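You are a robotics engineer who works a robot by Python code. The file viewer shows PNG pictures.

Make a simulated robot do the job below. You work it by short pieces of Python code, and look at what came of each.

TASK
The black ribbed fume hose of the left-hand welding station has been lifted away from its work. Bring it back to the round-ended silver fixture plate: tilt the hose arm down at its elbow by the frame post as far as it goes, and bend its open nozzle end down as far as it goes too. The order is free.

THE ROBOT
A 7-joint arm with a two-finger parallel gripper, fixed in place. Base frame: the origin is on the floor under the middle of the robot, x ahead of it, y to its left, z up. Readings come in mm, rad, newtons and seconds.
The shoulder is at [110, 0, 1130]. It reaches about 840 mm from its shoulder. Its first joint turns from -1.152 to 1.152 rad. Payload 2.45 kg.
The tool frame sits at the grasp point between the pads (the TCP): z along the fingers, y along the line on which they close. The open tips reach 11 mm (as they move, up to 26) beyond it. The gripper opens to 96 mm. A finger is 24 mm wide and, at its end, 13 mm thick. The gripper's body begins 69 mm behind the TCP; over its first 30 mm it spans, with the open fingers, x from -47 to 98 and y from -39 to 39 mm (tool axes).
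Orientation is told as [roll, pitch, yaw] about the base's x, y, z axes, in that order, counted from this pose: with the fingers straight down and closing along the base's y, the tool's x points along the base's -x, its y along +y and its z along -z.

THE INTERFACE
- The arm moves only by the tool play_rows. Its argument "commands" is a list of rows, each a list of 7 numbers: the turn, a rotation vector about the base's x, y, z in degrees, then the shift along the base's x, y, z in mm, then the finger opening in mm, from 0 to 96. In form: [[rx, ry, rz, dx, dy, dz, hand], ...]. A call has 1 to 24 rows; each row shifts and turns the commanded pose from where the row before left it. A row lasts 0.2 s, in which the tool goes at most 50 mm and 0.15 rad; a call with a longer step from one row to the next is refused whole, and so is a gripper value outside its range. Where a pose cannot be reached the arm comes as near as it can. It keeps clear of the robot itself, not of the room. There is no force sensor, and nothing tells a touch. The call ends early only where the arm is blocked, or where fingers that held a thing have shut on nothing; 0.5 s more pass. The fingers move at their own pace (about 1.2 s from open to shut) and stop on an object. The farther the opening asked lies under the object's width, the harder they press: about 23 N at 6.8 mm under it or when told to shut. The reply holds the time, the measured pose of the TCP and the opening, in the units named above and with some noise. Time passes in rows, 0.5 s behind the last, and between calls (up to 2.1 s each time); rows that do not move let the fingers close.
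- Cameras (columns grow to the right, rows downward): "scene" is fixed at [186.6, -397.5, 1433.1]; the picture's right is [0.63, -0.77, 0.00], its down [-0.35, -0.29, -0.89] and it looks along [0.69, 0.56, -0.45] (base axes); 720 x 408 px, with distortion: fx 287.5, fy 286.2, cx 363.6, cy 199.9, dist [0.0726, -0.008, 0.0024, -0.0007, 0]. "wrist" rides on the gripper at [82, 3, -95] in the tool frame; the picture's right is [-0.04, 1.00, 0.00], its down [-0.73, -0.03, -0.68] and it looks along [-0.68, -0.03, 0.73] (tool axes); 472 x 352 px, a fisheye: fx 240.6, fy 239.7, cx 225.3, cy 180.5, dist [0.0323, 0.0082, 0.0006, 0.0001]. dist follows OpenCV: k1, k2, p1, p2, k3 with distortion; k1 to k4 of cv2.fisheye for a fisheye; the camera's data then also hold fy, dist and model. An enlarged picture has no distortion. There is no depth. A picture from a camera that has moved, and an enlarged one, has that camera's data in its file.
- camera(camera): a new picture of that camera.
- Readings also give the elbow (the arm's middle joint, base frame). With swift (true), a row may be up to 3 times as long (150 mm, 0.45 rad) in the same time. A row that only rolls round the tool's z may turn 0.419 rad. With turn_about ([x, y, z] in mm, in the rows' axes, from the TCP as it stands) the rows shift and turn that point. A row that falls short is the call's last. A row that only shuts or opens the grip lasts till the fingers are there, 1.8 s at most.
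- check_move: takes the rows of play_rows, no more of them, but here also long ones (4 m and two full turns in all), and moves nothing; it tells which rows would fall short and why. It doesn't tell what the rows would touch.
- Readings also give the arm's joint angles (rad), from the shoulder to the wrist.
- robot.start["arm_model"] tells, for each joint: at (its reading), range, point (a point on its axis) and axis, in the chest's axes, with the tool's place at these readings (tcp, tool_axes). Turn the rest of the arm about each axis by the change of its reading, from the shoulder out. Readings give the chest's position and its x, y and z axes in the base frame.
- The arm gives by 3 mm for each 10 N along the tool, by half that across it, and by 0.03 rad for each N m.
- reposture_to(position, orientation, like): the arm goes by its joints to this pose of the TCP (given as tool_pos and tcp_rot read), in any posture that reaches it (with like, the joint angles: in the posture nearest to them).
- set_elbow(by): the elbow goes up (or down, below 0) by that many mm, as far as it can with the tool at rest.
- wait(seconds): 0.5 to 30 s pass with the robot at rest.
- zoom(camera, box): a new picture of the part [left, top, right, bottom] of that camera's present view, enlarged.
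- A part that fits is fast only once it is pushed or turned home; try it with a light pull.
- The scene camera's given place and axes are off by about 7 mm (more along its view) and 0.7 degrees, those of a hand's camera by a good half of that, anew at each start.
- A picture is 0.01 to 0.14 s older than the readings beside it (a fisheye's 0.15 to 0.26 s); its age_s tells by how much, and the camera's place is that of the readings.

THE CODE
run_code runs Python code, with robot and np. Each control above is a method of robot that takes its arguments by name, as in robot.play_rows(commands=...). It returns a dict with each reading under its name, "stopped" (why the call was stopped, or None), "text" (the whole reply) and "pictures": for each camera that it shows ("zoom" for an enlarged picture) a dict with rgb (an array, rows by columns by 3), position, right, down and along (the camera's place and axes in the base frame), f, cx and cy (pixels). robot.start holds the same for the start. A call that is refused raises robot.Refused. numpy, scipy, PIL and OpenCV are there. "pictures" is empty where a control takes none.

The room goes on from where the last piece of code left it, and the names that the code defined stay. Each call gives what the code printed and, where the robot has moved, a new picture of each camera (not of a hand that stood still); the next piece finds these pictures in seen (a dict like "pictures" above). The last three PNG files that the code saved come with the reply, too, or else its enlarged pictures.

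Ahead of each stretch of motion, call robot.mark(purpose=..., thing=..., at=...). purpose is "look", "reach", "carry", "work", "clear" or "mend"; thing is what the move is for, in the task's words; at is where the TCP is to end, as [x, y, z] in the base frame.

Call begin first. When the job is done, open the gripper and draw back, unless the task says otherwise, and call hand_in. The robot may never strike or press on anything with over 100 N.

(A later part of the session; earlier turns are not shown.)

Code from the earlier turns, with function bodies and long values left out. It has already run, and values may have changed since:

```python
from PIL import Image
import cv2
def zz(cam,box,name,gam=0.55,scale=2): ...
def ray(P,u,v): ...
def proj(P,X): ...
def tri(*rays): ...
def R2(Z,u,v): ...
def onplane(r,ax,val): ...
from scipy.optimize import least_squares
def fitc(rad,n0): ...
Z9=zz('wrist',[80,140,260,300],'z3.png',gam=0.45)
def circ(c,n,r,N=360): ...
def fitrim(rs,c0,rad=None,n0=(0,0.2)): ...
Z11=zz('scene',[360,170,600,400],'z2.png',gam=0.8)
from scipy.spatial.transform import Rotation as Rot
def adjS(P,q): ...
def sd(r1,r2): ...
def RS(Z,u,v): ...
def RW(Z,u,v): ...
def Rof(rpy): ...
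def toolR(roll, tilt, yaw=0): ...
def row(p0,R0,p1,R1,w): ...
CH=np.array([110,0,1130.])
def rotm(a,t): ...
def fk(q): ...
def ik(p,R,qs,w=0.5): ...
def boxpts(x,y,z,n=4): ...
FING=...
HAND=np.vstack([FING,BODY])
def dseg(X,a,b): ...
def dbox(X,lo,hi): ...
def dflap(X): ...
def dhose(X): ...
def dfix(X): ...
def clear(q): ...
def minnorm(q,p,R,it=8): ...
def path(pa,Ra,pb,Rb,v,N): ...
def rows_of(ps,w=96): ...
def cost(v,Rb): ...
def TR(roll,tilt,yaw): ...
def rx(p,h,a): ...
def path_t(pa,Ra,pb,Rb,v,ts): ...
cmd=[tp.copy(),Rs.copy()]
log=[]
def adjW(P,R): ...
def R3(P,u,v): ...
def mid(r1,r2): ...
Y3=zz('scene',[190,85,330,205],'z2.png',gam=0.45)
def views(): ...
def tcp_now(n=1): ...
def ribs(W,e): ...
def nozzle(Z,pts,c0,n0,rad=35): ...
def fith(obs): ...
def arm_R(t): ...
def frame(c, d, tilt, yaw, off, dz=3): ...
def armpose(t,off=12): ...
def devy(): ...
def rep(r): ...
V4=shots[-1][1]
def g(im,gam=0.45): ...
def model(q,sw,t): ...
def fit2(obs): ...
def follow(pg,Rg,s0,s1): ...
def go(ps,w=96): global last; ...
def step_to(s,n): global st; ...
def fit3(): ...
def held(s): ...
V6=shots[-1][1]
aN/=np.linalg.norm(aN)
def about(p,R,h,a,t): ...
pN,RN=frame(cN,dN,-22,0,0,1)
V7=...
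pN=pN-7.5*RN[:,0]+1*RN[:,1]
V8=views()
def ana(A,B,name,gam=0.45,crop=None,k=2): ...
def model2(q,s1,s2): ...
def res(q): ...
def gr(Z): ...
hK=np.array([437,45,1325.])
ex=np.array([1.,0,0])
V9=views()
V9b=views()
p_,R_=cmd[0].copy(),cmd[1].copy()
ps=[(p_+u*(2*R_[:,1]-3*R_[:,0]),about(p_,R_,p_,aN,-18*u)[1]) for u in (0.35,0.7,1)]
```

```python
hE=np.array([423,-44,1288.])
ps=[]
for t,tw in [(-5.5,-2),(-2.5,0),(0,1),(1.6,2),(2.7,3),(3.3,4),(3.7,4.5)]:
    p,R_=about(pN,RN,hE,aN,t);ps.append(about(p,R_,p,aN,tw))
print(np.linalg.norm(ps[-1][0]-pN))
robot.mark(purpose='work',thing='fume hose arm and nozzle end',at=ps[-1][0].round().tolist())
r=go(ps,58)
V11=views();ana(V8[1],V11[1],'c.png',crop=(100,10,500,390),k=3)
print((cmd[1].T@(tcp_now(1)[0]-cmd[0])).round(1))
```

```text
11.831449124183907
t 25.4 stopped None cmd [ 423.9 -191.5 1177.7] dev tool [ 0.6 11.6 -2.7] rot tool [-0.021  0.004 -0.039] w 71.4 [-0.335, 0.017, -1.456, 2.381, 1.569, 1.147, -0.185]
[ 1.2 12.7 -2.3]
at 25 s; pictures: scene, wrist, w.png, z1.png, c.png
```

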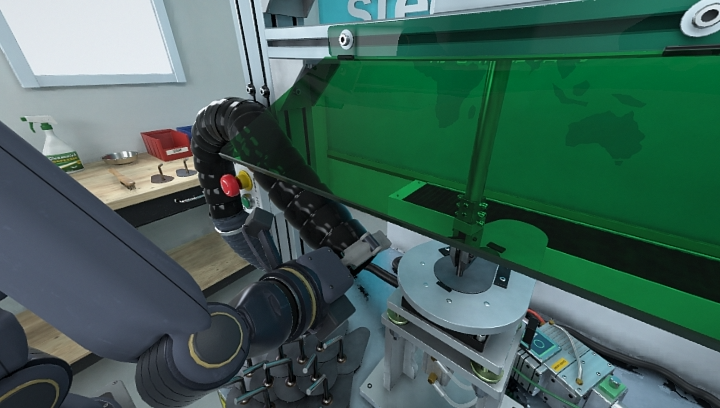

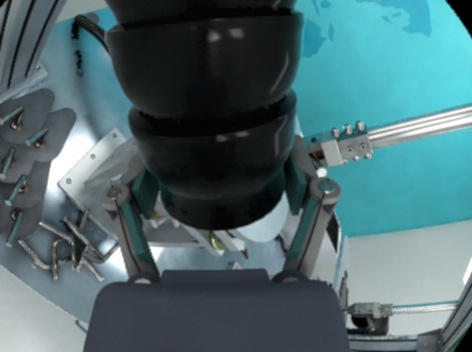

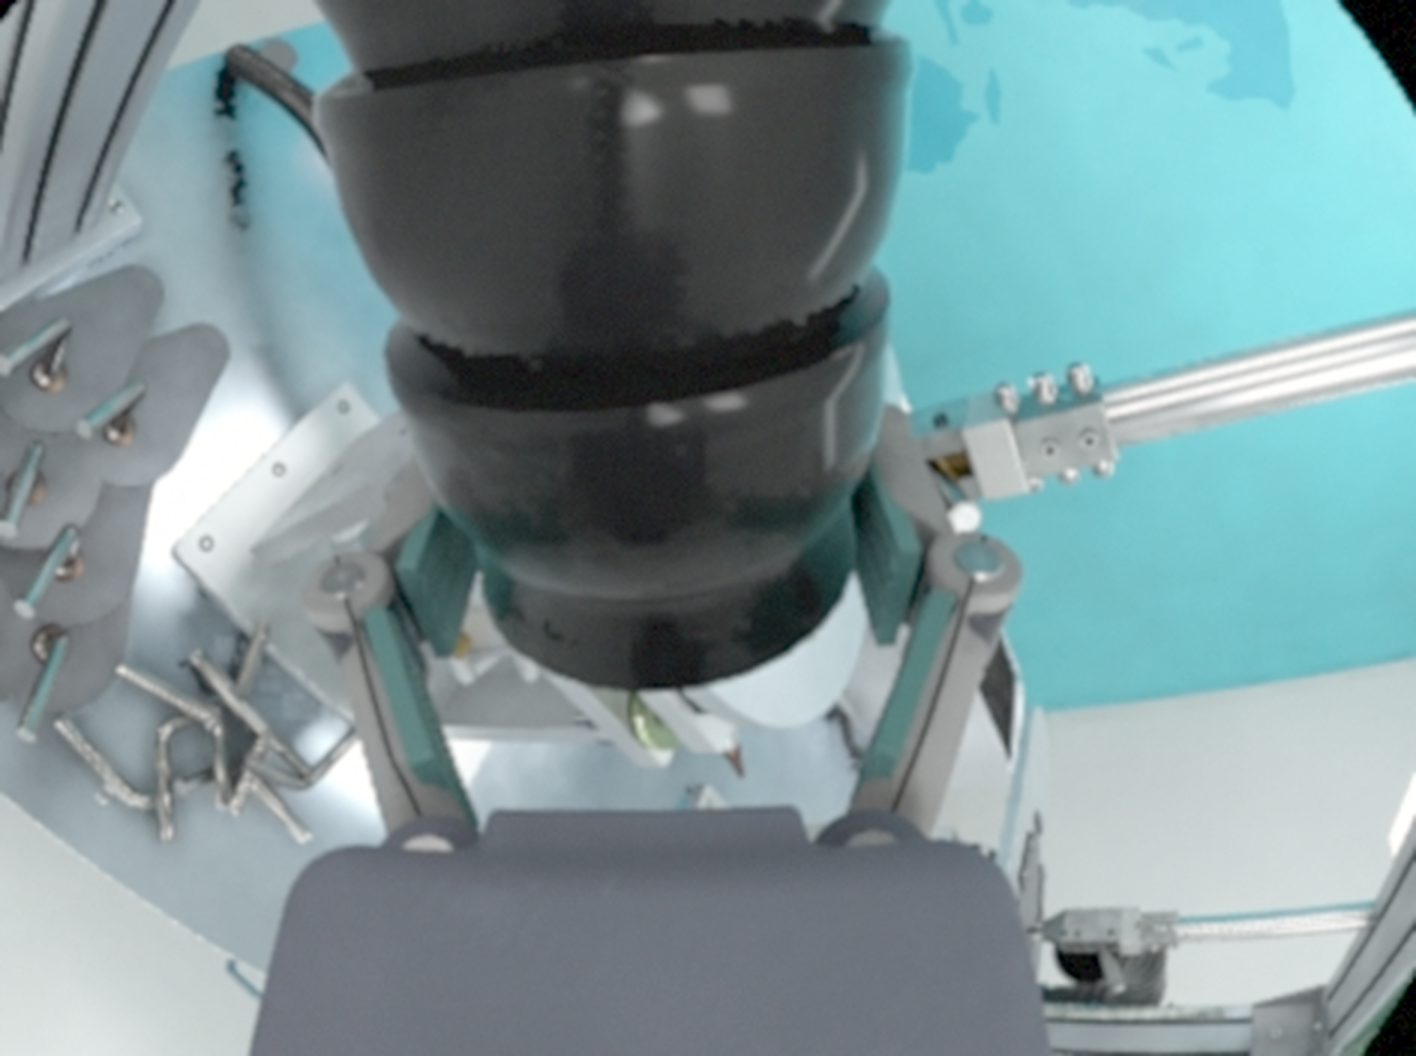

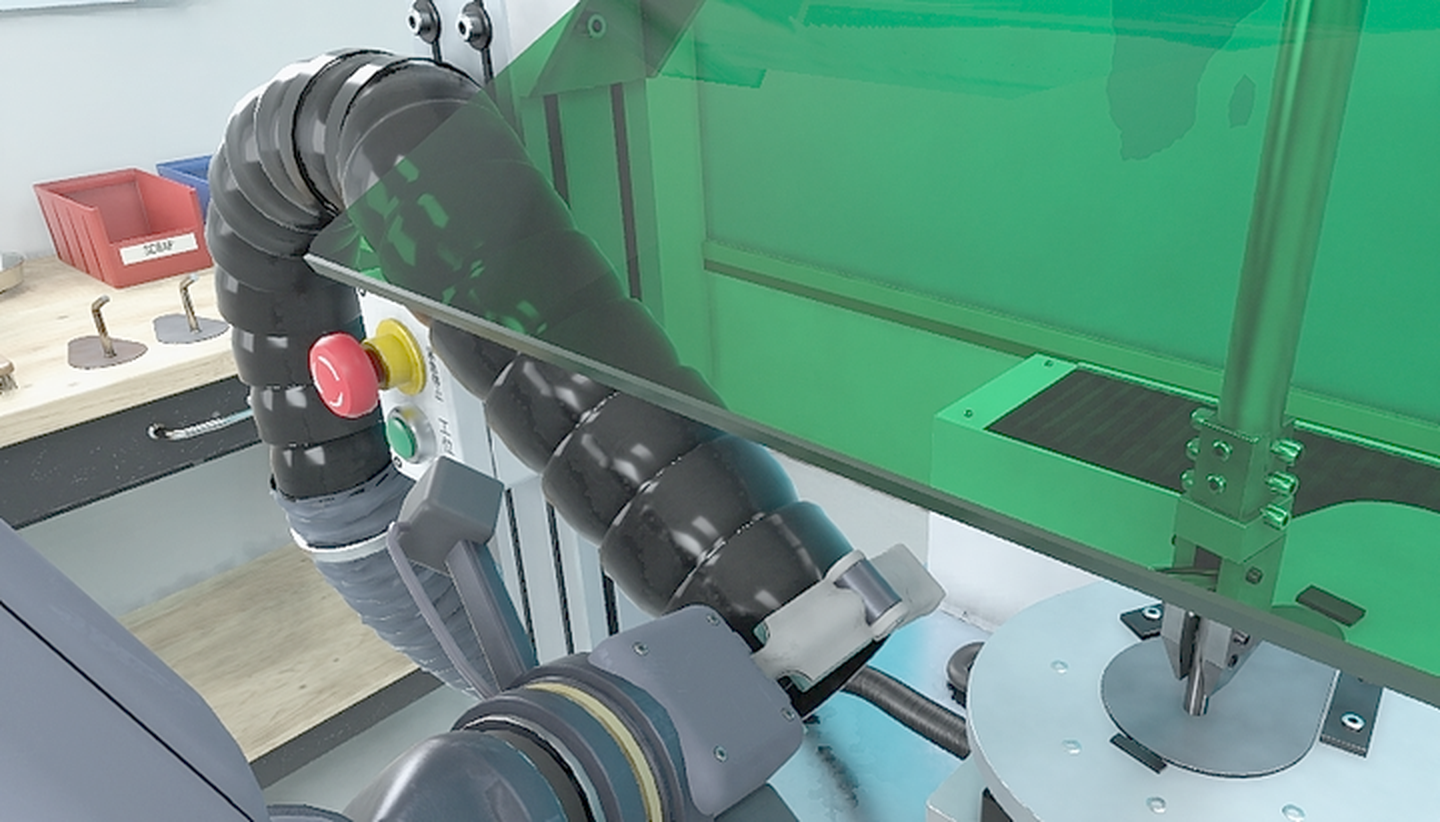

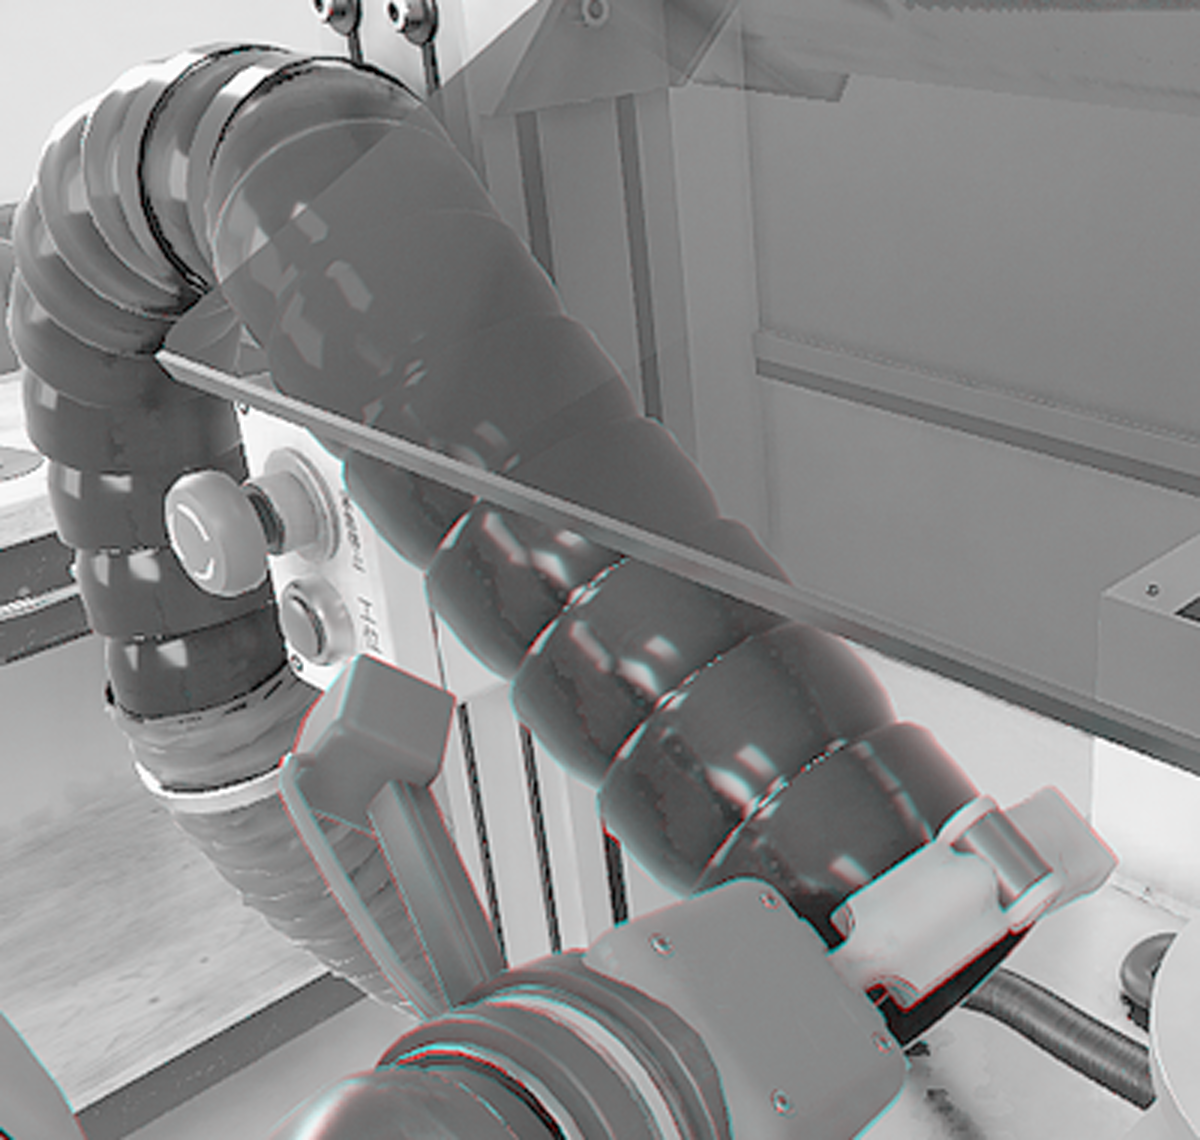

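```python
rs_=[RS(Y3,*p) for p in [(486,370),(473,290),(485,215),(520,150),(580,112),(650,103)]]+[RW(Z9,*p) for p in [(735,370),(727,450),(724,550),(727,655)]]
def res(q):
    C=circ(q[:3],np.array([0,-1.,0]),q[3],3000);out=[]
    for o,d in rs_: out.append(np.linalg.norm(np.cross(C-o,d),axis=1).min())
    return out+[(q[3]-38)/2]
s=least_squares(res,[437,60,1330,38]);print(s.x,s.fun)
cD=np.array([423.2,-68.4,1271.8]);dD=np.array([0.02,-0.783,-0.622]);cD=cD+8*dD
for tl,yw in [(-15,22),(-18,20),(-20,18)]:
    pD,RD=frame(cD,dD,tl,yw,0,1)
    p0=log[-1][2]-1.5*cmd[1][:,1];R0=about(pN,RN,pN,aN,3)[1]
    v=np.zeros(12);v[:3]=-0.06*RN[:,1];v[3:6]=-0.06*RD[:,1]
    ps=[(p0,R0)]+path_t(p0,R0,pD,RD,v,[0.08,0.22,0.4,0.58,0.75,0.9,1])
    cl=np.array([(dhose(p+HAND@R.T).min()+2.4,dflap(p+HAND@R.T).min(),dfix(p+HAND@R.T).min(),np.linalg.norm(p-216.6*R[:,2]-CH)) for p,R in ps]);print(tl,yw,cl.round(0).T)
    hK=np.array([s.x[0],54,s.x[2]]);ez=np.array([0,0,1.])
    more=[about(pD,RD,hK,ex,-5),about(pD,RD,hK,ex,3)]+[about(pD,RD,hK,ez,t) for t in (10,20,30)]
    print([(dflap(p+HAND@R.T).min().round(),dflap(np.array([p-152*R[:,2],p-216*R[:,2]])).min().round()-50) for p,R in more])
    print(robot.check_move(commands=rows_of([tuple(cmd)]+ps+more))['text'])
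```

```text
[ 450.733   61.102 1326.129   42.223] [1.534 0.509 0.893 0.034 0.028 0.909 0.564 0.009 0.299 0.169 2.111]
-15 22 [[ 12.  12.  11.  11.  12.  12.  12.  10.]
 [ 32.  31.  26.  21.  21.  21.  20.  20.]
 [ 66.  70.  83.  95.  79.  68.  59.  53.]
 [283. 279. 273. 265. 258. 252. 248. 246.]]
[(np.float64(7.0), np.float64(20.0)), (np.float64(25.0), np.float64(45.0)), (np.float64(4.0), np.float64(29.0)), (np.float64(0.0), np.float64(33.0)), (np.float64(2.0), np.float64(48.0))]
every row is in reach
-18 20 [[ 12.  12.  11.  11.  12.  12.  12.  11.]
 [ 32.  31.  24.  19.  17.  17.  14.  15.]
 [ 66.  71.  83.  96.  81.  69.  62.  56.]
 [283. 280. 274. 268. 262. 258. 255. 253.]]
[(np.float64(4.0), np.float64(12.0)), (np.float64(19.0), np.float64(37.0)), (np.float64(2.0), np.float64(20.0)), (np.float64(0.0), np.float64(20.0)), (np.float64(0.0), np.float64(37.0))]
every row is in reach
-20 18 [[ 12.  12.  11.  11.  12.  12.  12.  11.]
 [ 32.  31.  23.  18.  14.  14.  12.  10.]
 [ 66.  71.  84.  97.  82.  70.  63.  58.]
 [283. 280. 275. 270. 265. 262. 260. 259.]]
[(np.float64(1.0), np.float64(6.0)), (np.float64(17.0), np.float64(30.0)), (np.float64(0.0), np.float64(13.0)), (np.float64(0.0), np.float64(10.0)), (np.float64(0.0), np.float64(28.0))]
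every row is in reach
at 25 s; pictures: scene, wrist
```

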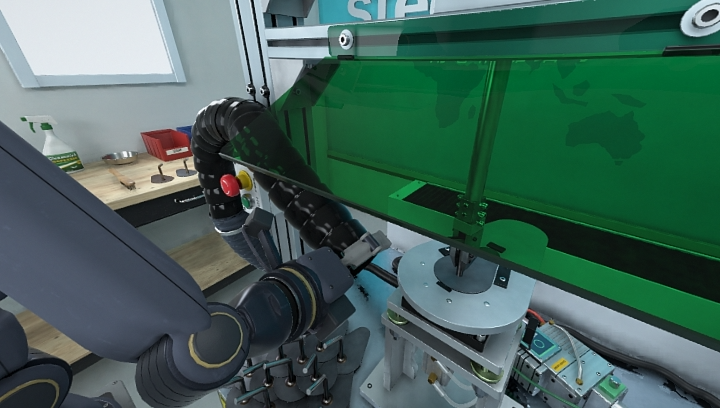

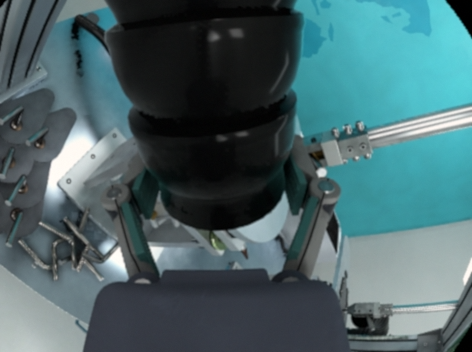

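```python
Y7=zz('wrist',[335,285,415,352],'z1.png',gam=0.6)
Y7a=adjW(Y7,Rof(last['tcp_rot']))
for nm,V,p in [('V7',V7,(1062,958)),('V8',V8,(1085,965)),('V9',V9,(1035,920)),('V11',V11,(1082,965))]:
    o,d=R3(V[0],*p);print(nm,o.round(),d,[onplane((o,d),1,y) for y in (-800,-1000,-1200)])
```

```text
z1.png {'position': array([ 341.3, -142. , 1262.6]), 'right': array([ 0.34 , -0.533,  0.775]), 'down': array([-0.681, -0.707, -0.189]), 'along': array([ 0.649, -0.464, -0.604]), 'f': 685.4, 'cx': -355.5, 'cy': -309.4, 'age_s': 0.195} (472, 472, 3)
V7 [ 342. -128. 1269.] [ 0.272 -0.96  -0.069] [array([ 532.4, -800. , 1221. ]), array([  589. , -1000. ,  1206.7]), array([  645.6, -1200. ,  1192.3])]
V8 [ 338. -143. 1269.] [ 0.28  -0.949 -0.147] [array([ 531.9, -800. , 1167. ]), array([  591. , -1000. ,  1136.1]), array([  650. , -1200. ,  1105.2])]
V9 [ 345. -140. 1286.] [ 0.278 -0.951 -0.139] [array([ 537.8, -800. , 1189.4]), array([  596.2, -1000. ,  1160.3]), array([  654.6, -1200. ,  1131.1])]
V11 [ 340. -141. 1269.] [ 0.269 -0.953 -0.14 ] [array([ 526.8, -800. , 1172.1]), array([  583.3, -1000. ,  1142.7]), array([  639.9, -1200. ,  1113.3])]
at 25 s; pictures: z1.png
```

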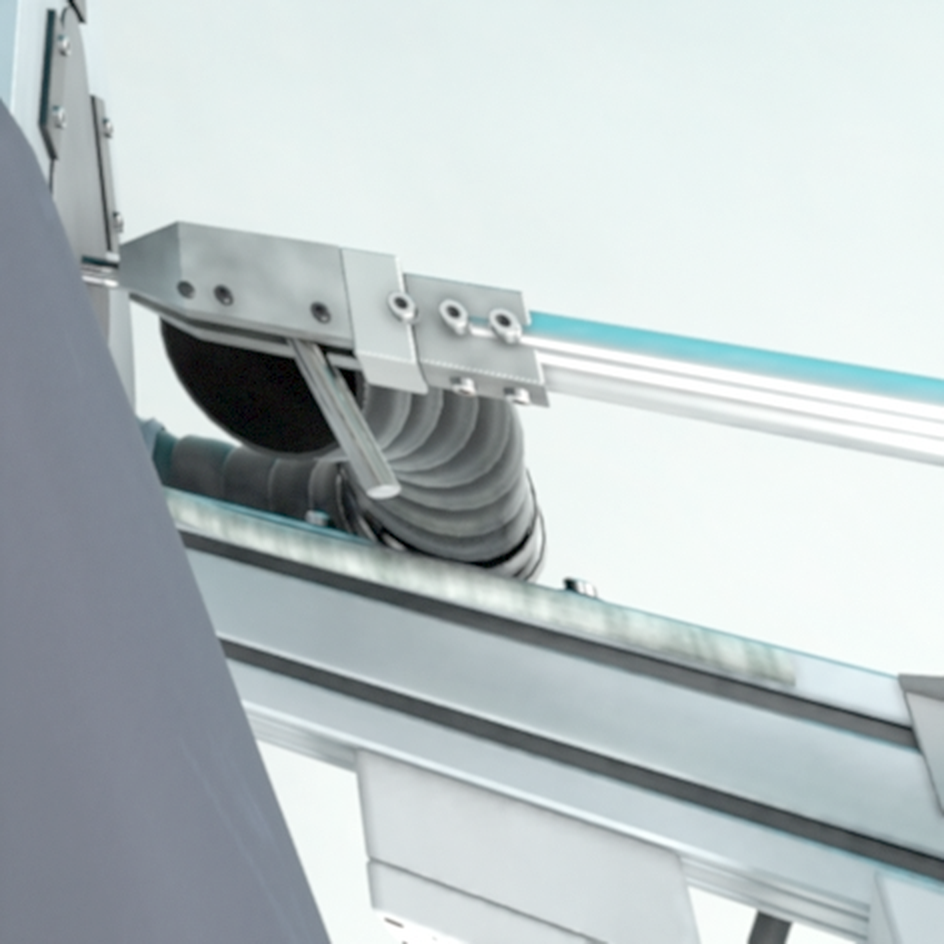

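```python
rsn=[R2(Y7a,*p) for p in [(160,322),(175,365),(205,410),(245,440),(290,453),(330,447),(362,400)]]
def res(q):
    c=q[:3];n=np.array([q[3],1,q[4]]);n/=np.linalg.norm(n)
    return [np.linalg.norm(o+d*((c-o)@n)/(d@n)-c)-33 for o,d in rsn]+[q[3]/0.3,(q[4]+0.4)/0.3]
s=least_squares(res,[580,-1000,1140,0,-0.4]);print('right nozzle',s.x,s.fun)
print('right torch tip',onplane(R2(Y7a,85,270),2,1105),'strap',onplane(R2(Y7a,445,520),1,-1250))
print('left torch tip',onplane(RS(Z11,657,383),2,1105))
rG=[RS(Y3,*p) for p in [(735,183),(680,183),(620,200),(560,240),(525,285),(508,335)]]+[RW(Z9,*p) for p in [(590,358),(555,385),(520,425),(470,500),(435,580),(412,675)]]
print('G',fitrim(rG,[440,25,1320],rad=35.6,n0=(-0.1,-0.45)))
rF=[RS(Y3,*p) for p in [(840,295),(790,292),(740,298),(610,395),(585,430),(576,470)]]+[RW(Z9,*p) for p in [(500,293),(470,270),(430,262)]]
print('F',fitrim(rF,[432,-8,1305],rad=35.6,n0=(-0.1,-0.75)))
rGp=[RW(Z9,*p) for p in [(765,392),(760,520),(752,600),(737,655)]]
for r_ in rGp:
    o,d=r_;t=np.linspace(100,300,4000);P=o+np.outer(t,d);e=np.hypot(P[:,0]-446,P[:,2]-1328);i=np.argmax(e<35.6) if (e<35.6).any() else e.argmin();print(P[i].round(1),e[i].round(1))
Image.fromarray(cv2.resize(g(Z9['rgb'][150:350,190:472],0.35),None,fx=5,fy=5,interpolation=cv2.INTER_CUBIC)).save('c.png')
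Y8=zz('scene',[200,90,290,160],'z2.png',gam=0.4)
```

```text
right nozzle [ 531.127 -751.945 1182.093   -0.249   -0.429] [ 0.173 -0.206  0.094 -0.157 -0.159  0.503 -0.261 -0.83  -0.096]
right torch tip [ 578.4 -868.9 1105. ] strap [  611.2 -1250.   1188.4]
left torch tip [ 584.1 -282.1 1105. ]
G (array([ 435.443,   24.804, 1326.886,   -0.135,   -0.507,   38.   ]), np.float64(0.7549499010487053))
F (array([ 426.213,   -7.017, 1312.08 ,    0.066,   -0.707,   38.   ]), np.float64(1.393678685521111))
[ 413.2   67.2 1314.2] 35.6
[ 412.9   66.5 1341.2] 35.6
[ 419.4   65.  1351.7] 35.6
[ 426.    62.3 1357.5] 35.6
z2.png {'position': array([ 186.2, -397.4, 1433.1]), 'right': array([ 0.633, -0.774,  0.   ]), 'down': array([-0.349, -0.285, -0.892]), 'along': array([ 0.691,  0.565, -0.451]), 'f': 1695.9, 'cx': 1045.4, 'cy': 643.6, 'age_s': 0.022} (411, 720, 3)
at 25 s; pictures: c.png, z2.png
```

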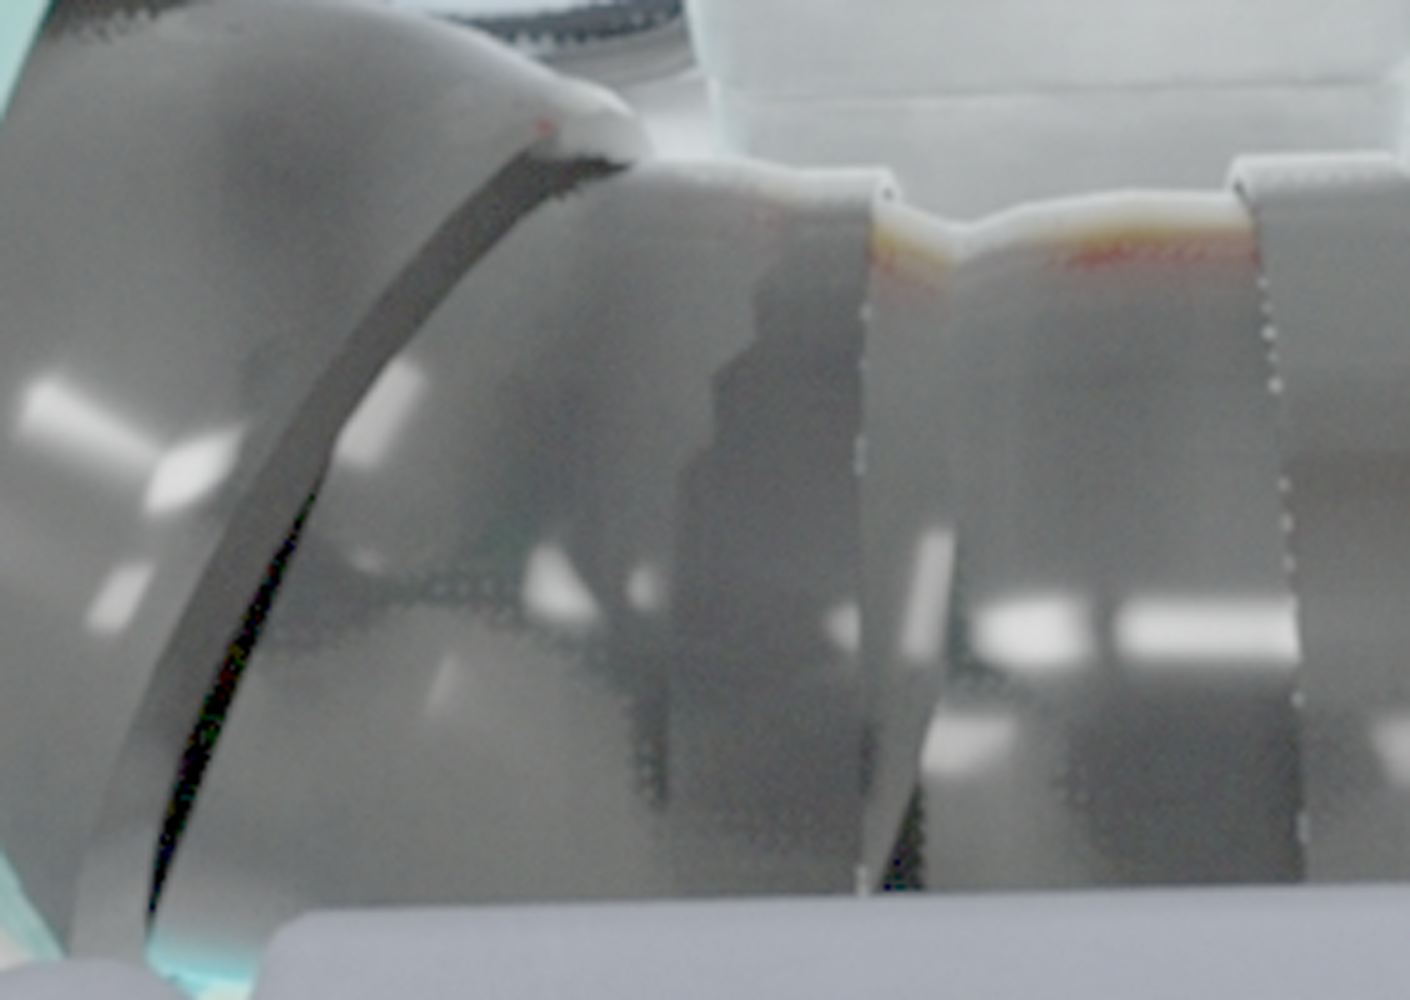

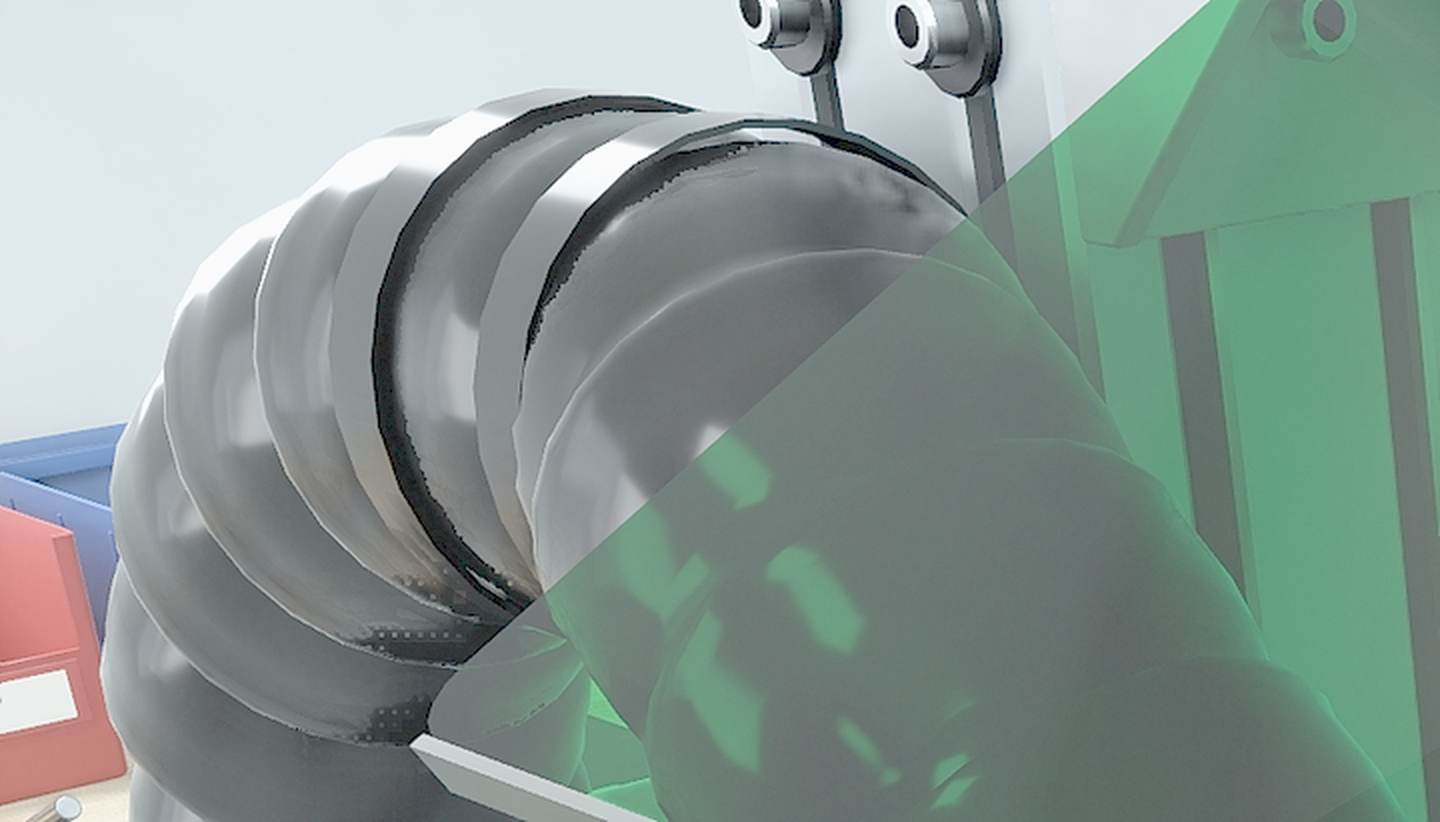

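```python
hK=np.array([445,54,1329.])
cC=np.array([424.3,-97.2,1249.3]);dC=np.array([0.04,-0.82,-0.57]);cC=cC+7*dC
for tl,yw in [(-14,20),(-17,18),(-20,15)]:
    pD,RD=frame(cC,dC,tl,yw,0,1)
    p0=log[-1][2]-1.5*cmd[1][:,1];R0=about(pN,RN,pN,aN,3)[1]
    v=np.zeros(12);v[:3]=-0.04*RN[:,1];v[3:6]=-0.04*RD[:,1]
    ps=[(p0,R0)]+path_t(p0,R0,pD,RD,v,[0.08,0.22,0.4,0.58,0.75,0.9,1])
    cl=np.array([(dhose(p+HAND@R.T).min()+2.4,dflap(p+HAND@R.T).min(),dfix(p+HAND@R.T).min(),np.linalg.norm(p-216.6*R[:,2]-CH)) for p,R in ps]);print(tl,yw,cl.round(0).T)
    more=[about(pD,RD,hK,ex,-4),about(pD,RD,hK,ex,2)]+[about(pD,RD,hK,ez,t) for t in (10,20,30,40)]
    print([(int(dflap(p+HAND@R.T).min()),int(dflap(np.array([p-152*R[:,2],p-216*R[:,2]])).min()-50)) for p,R in more])
    print(robot.check_move(commands=rows_of([tuple(cmd)]+ps+more))['text'])
# true extent of the hand camera's housing, from two scene views
for nm,V,i,px in [('V4',V4,6,[(281,575),(356,558),(372,615),(355,657),(298,668),(285,640)]),('V6',V6,11,[(226,486),(305,487),(310,556),(275,590),(216,588),(210,525)]),('V8',V8,13,[(440,457),(500,483),(492,540),(448,578),(395,545),(398,520)])]:
    p,R_=log[i][2],log[i][3];B=boxpts((60,115),(-22,22),(-145,-78),2);print(nm,(proj(V[1],p+B@R_.T)*2).round().tolist())
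```

```text
-14 20 [[ 12.  12.  12.  11.  12.  12.  11.   8.]
 [ 32.  33.  30.  29.  24.  25.  27.  26.]
 [ 66.  69.  77.  91.  91.  79.  70.  65.]
 [283. 280. 276. 270. 265. 261. 258. 256.]]
[(19, 37), (29, 59), (9, 47), (10, 48), (26, 67), (45, 94)]
every row is in reach
-17 18 [[ 12.  12.  12.  11.  12.  12.  12.  10.]
 [ 32.  33.  29.  27.  20.  20.  20.  20.]
 [ 66.  69.  77.  91.  92.  80.  72.  67.]
 [283. 281. 277. 273. 269. 266. 264. 263.]]
[(14, 29), (23, 50), (4, 37), (1, 36), (19, 55), (38, 83)]
every row is in reach
-20 15 [[ 12.  12.  12.  11.  12.  12.  12.  12.]
 [ 32.  32.  27.  22.  17.  17.  13.  14.]
 [ 66.  69.  78.  92.  93.  82.  74.  69.]
 [283. 281. 278. 275. 272. 270. 269. 268.]]
[(5, 19), (16, 40), (2, 27), (0, 20), (12, 41), (30, 69)]
every row is in reach
V4 [[351.0, 792.0], [471.0, 621.0], [339.0, 709.0], [471.0, 536.0], [180.0, 724.0], [322.0, 564.0], [151.0, 635.0], [309.0, 475.0]]
V6 [[235.0, 732.0], [396.0, 583.0], [263.0, 652.0], [433.0, 504.0], [70.0, 613.0], [257.0, 481.0], [82.0, 522.0], [283.0, 394.0]]
V8 [[355.0, 683.0], [538.0, 623.0], [434.0, 577.0], [612.0, 532.0], [252.0, 526.0], [445.0, 494.0], [321.0, 416.0], [511.0, 401.0]]
at 25 s; pictures: scene, wrist
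```

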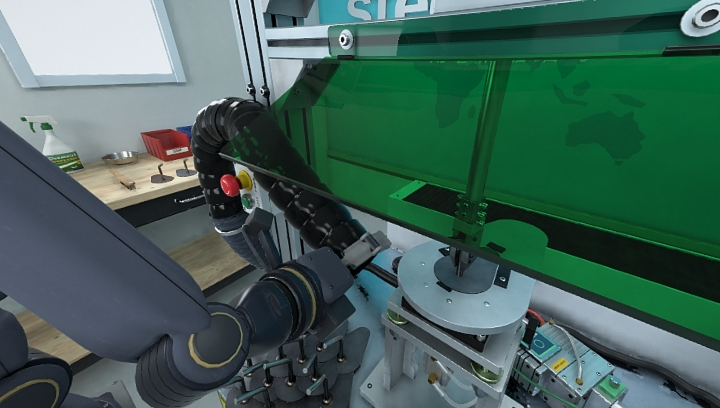

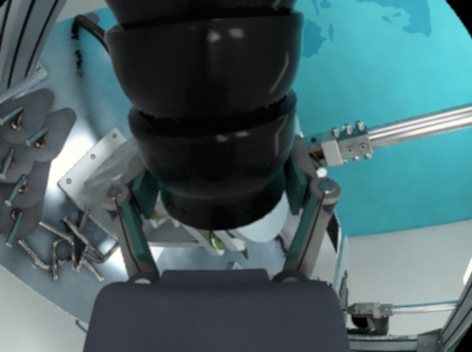

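```python
BODY=np.vstack([boxpts((-47,45),(-39,39),(-150,-69)),boxpts((68,108),(-16,18),(-125,-82)),boxpts((40,100),(-10,12),(-150,-120))]);HAND=np.vstack([FING,BODY])
pD,RD=frame(cC,dC,-12,20,1.5,1)
p0=log[-1][2]-4*cmd[1][:,1];R0=about(pN,RN,pN,aN,3)[1]
ps=[(p0,R0),(p0,R0)]+path_t(p0,R0,pD,RD,v*0.6,[0.08,0.22,0.4,0.58,0.75,0.9,1])
print(np.array([(dhose(p+HAND@R.T).min()+2.4,dflap(p+HAND@R.T).min()) for p,R in ps]).round().T)
robot.mark(purpose='reach',thing='fume hose arm',at=pD.round().tolist())
r=go(ps+[ps[-1]],[96]*len(ps)+[60])
V12=views();ana(V11[1],V12[1],'c.png',crop=(100,10,500,390),k=3)
```

```text
[[10. 10. 10. 10. 10. 11. 11. 11.  8.]
 [43. 43. 41. 39. 37. 33. 32. 34. 34.]]
t 28.6 stopped None cmd [ 425.2 -101.7 1244.2] dev tool [ 1.9  0.6 -0.3] rot tool [ 0.001 -0.003 -0.001] w 70.5 [-0.548, -0.295, -1.435, 2.506, 1.63, 1.23, -0.323]
at 29 s; pictures: scene, wrist, w.png, z1.png, c.png
```

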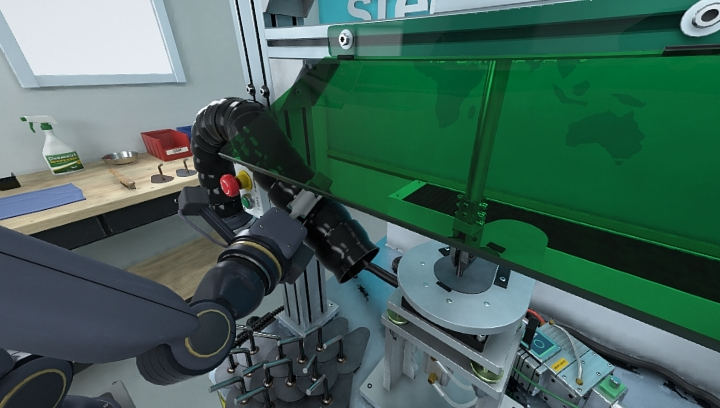

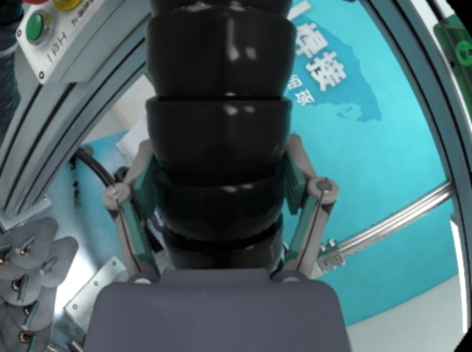

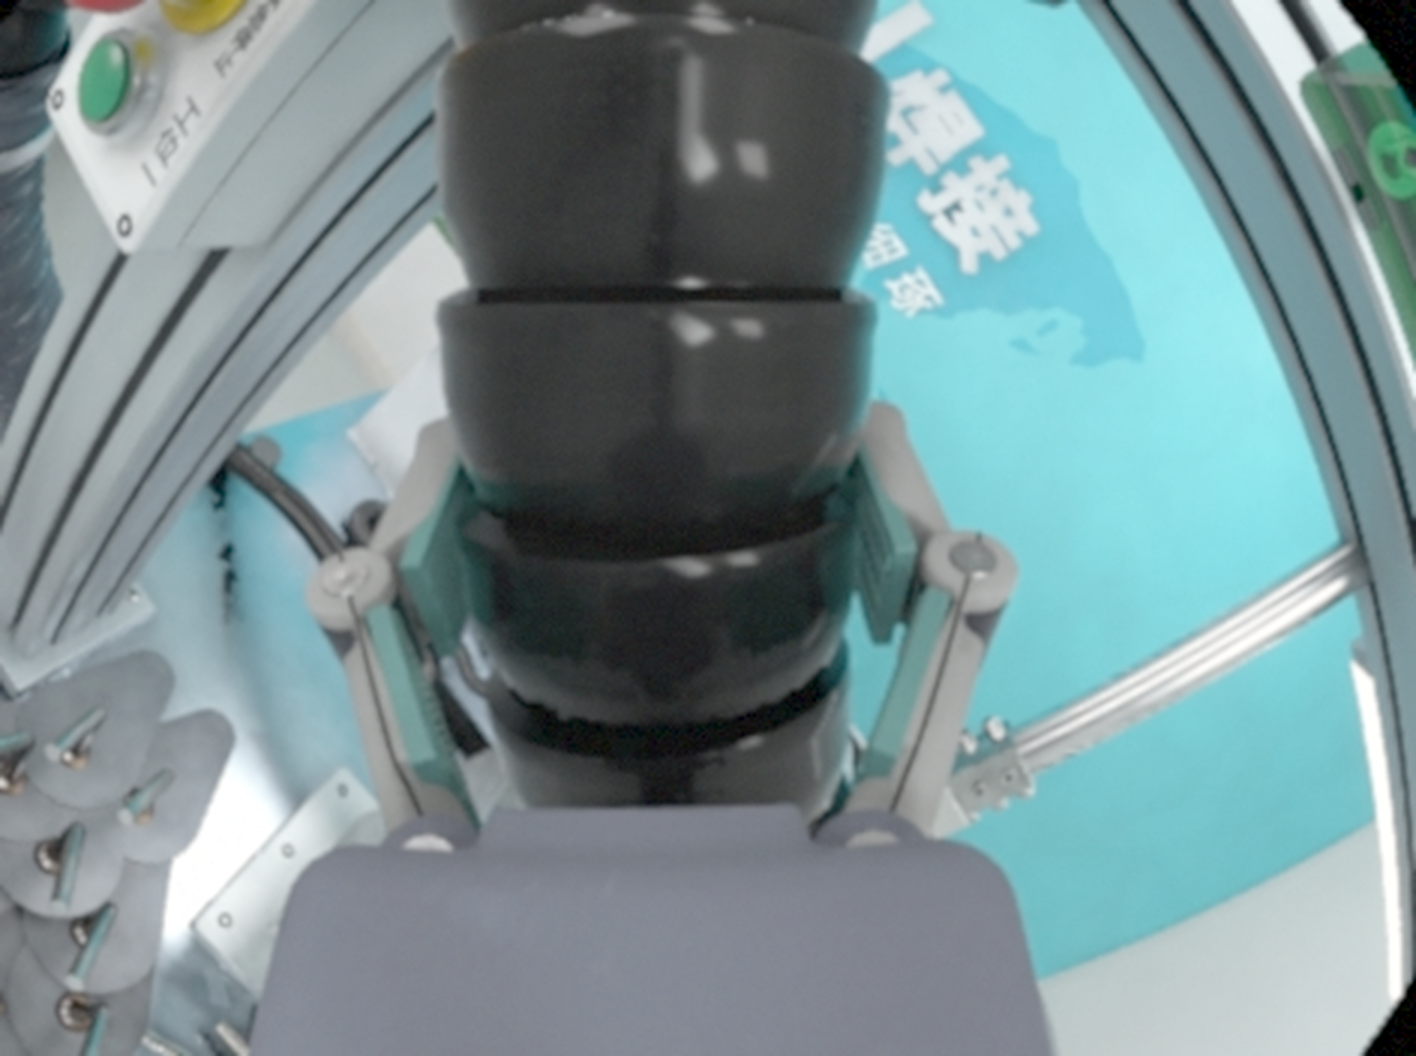

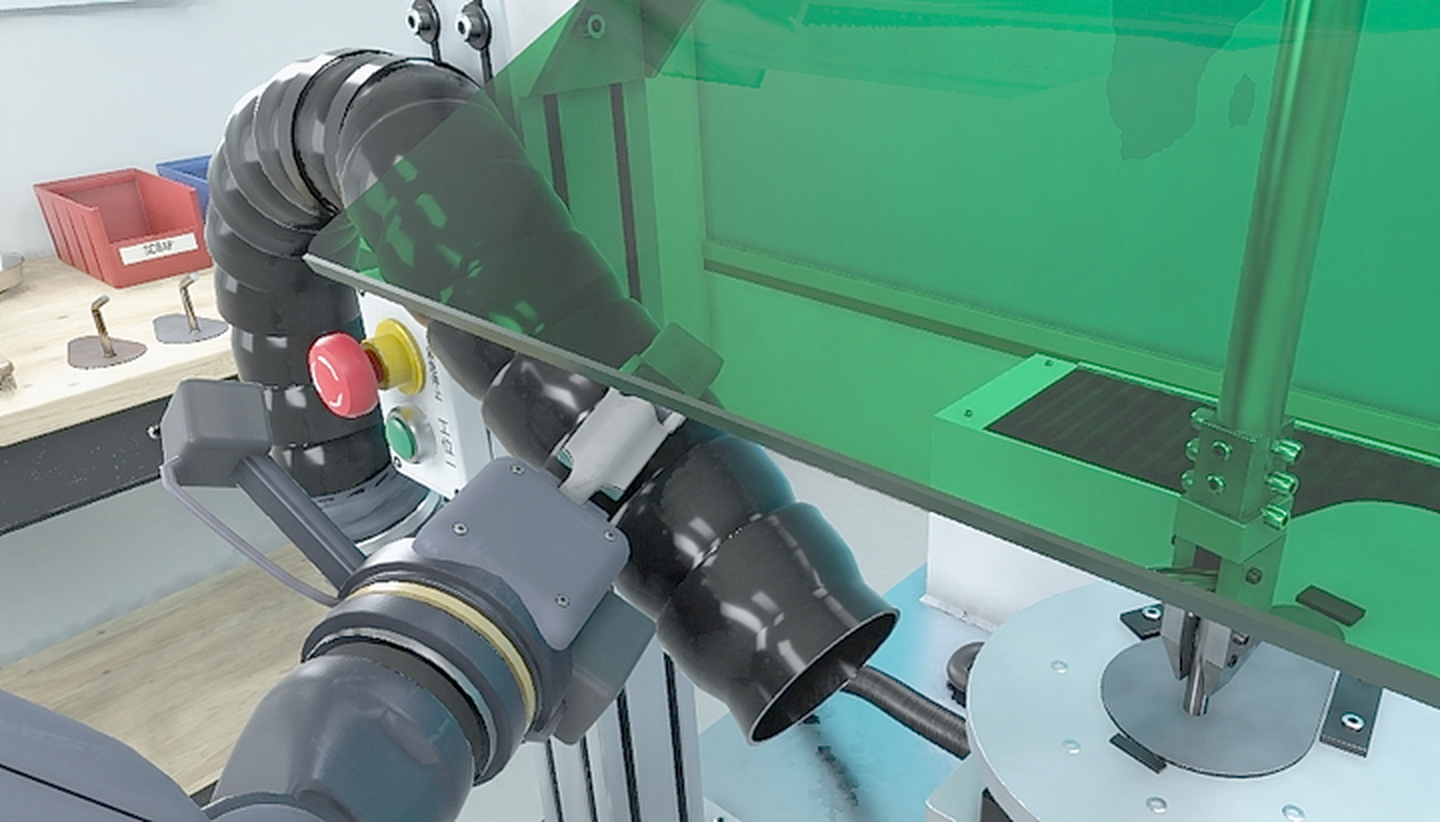

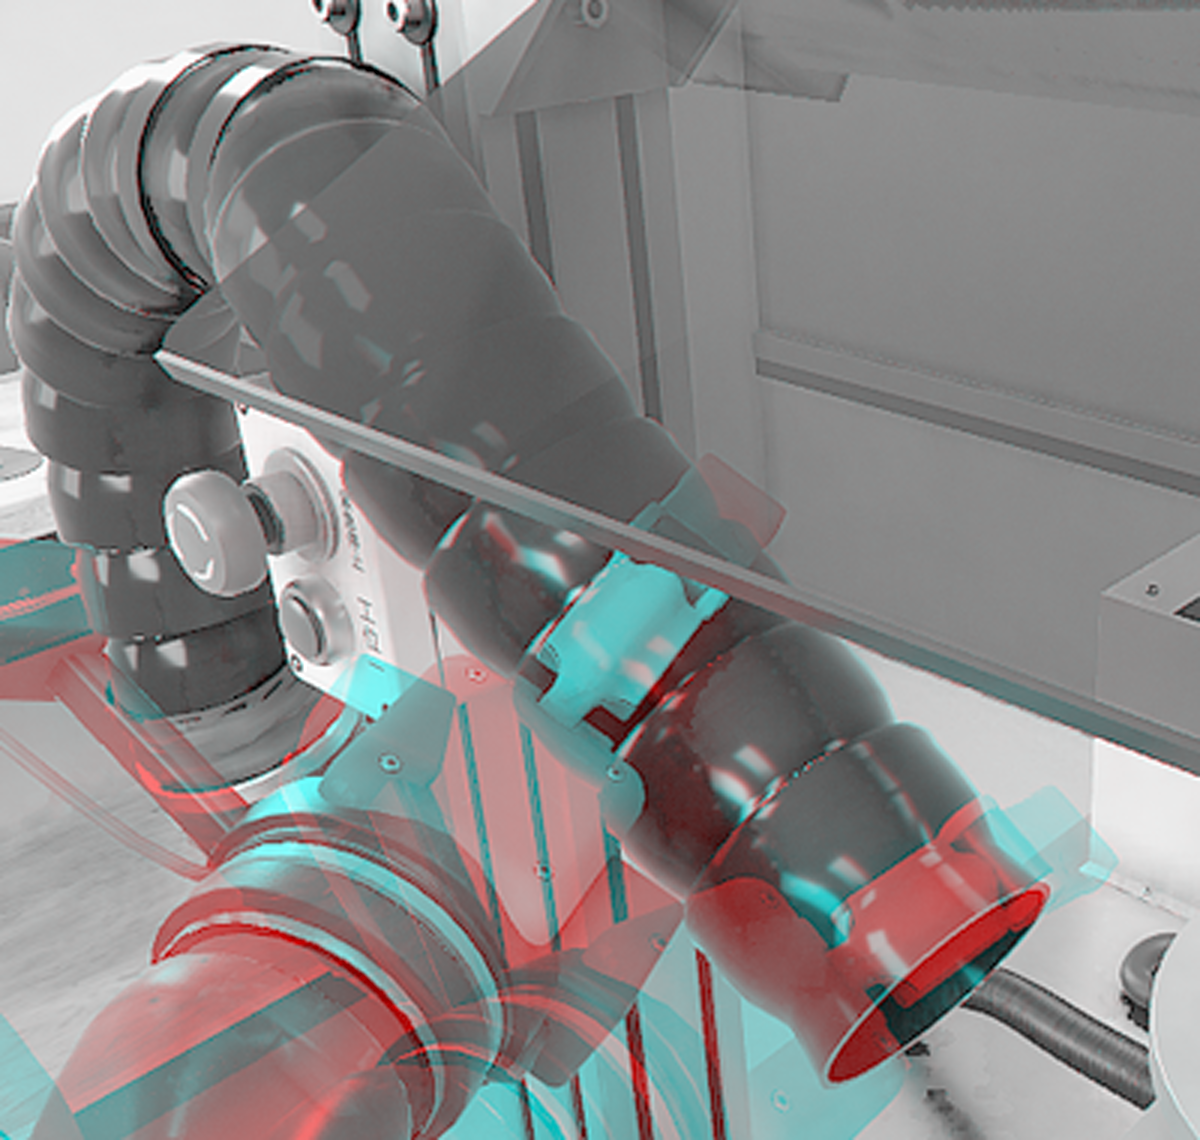

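```python
K0=robot.zoom(camera='scene',box=[200,90,310,185])['pictures']['zoom']
ps=[]
for t,tw in [(-1,4),(-2.5,6.5),(-3.6,7.5)]:
    p,R_=about(pD,RD,hK,ex,t);ps.append(about(p+2*R_[:,0],R_,p+2*R_[:,0],ex,tw))
robot.mark(purpose='work',thing='fume hose arm',at=ps[-1][0].round().tolist())
r=go(ps,60)
V13=views();K1=robot.zoom(camera='scene',box=[200,90,310,185])['pictures']['zoom'];ana(K0,K1,'c.png',k=2)
print((cmd[1].T@(tcp_now(1)[0]-cmd[0])).round(1))
```

```text
t 29.6 stopped None cmd [ 424.4 -105.2 1255.2] dev tool [-0.7 -5.8 -1.1] rot tool [ 0.024  0.001 -0.049] w 70.1 [-0.564, -0.304, -1.457, 2.489, 1.609, 1.244, -0.291]
[-1.7 -3.3 -1.3]
at 30 s; pictures: scene, wrist, w.png, z1.png, c.png
```

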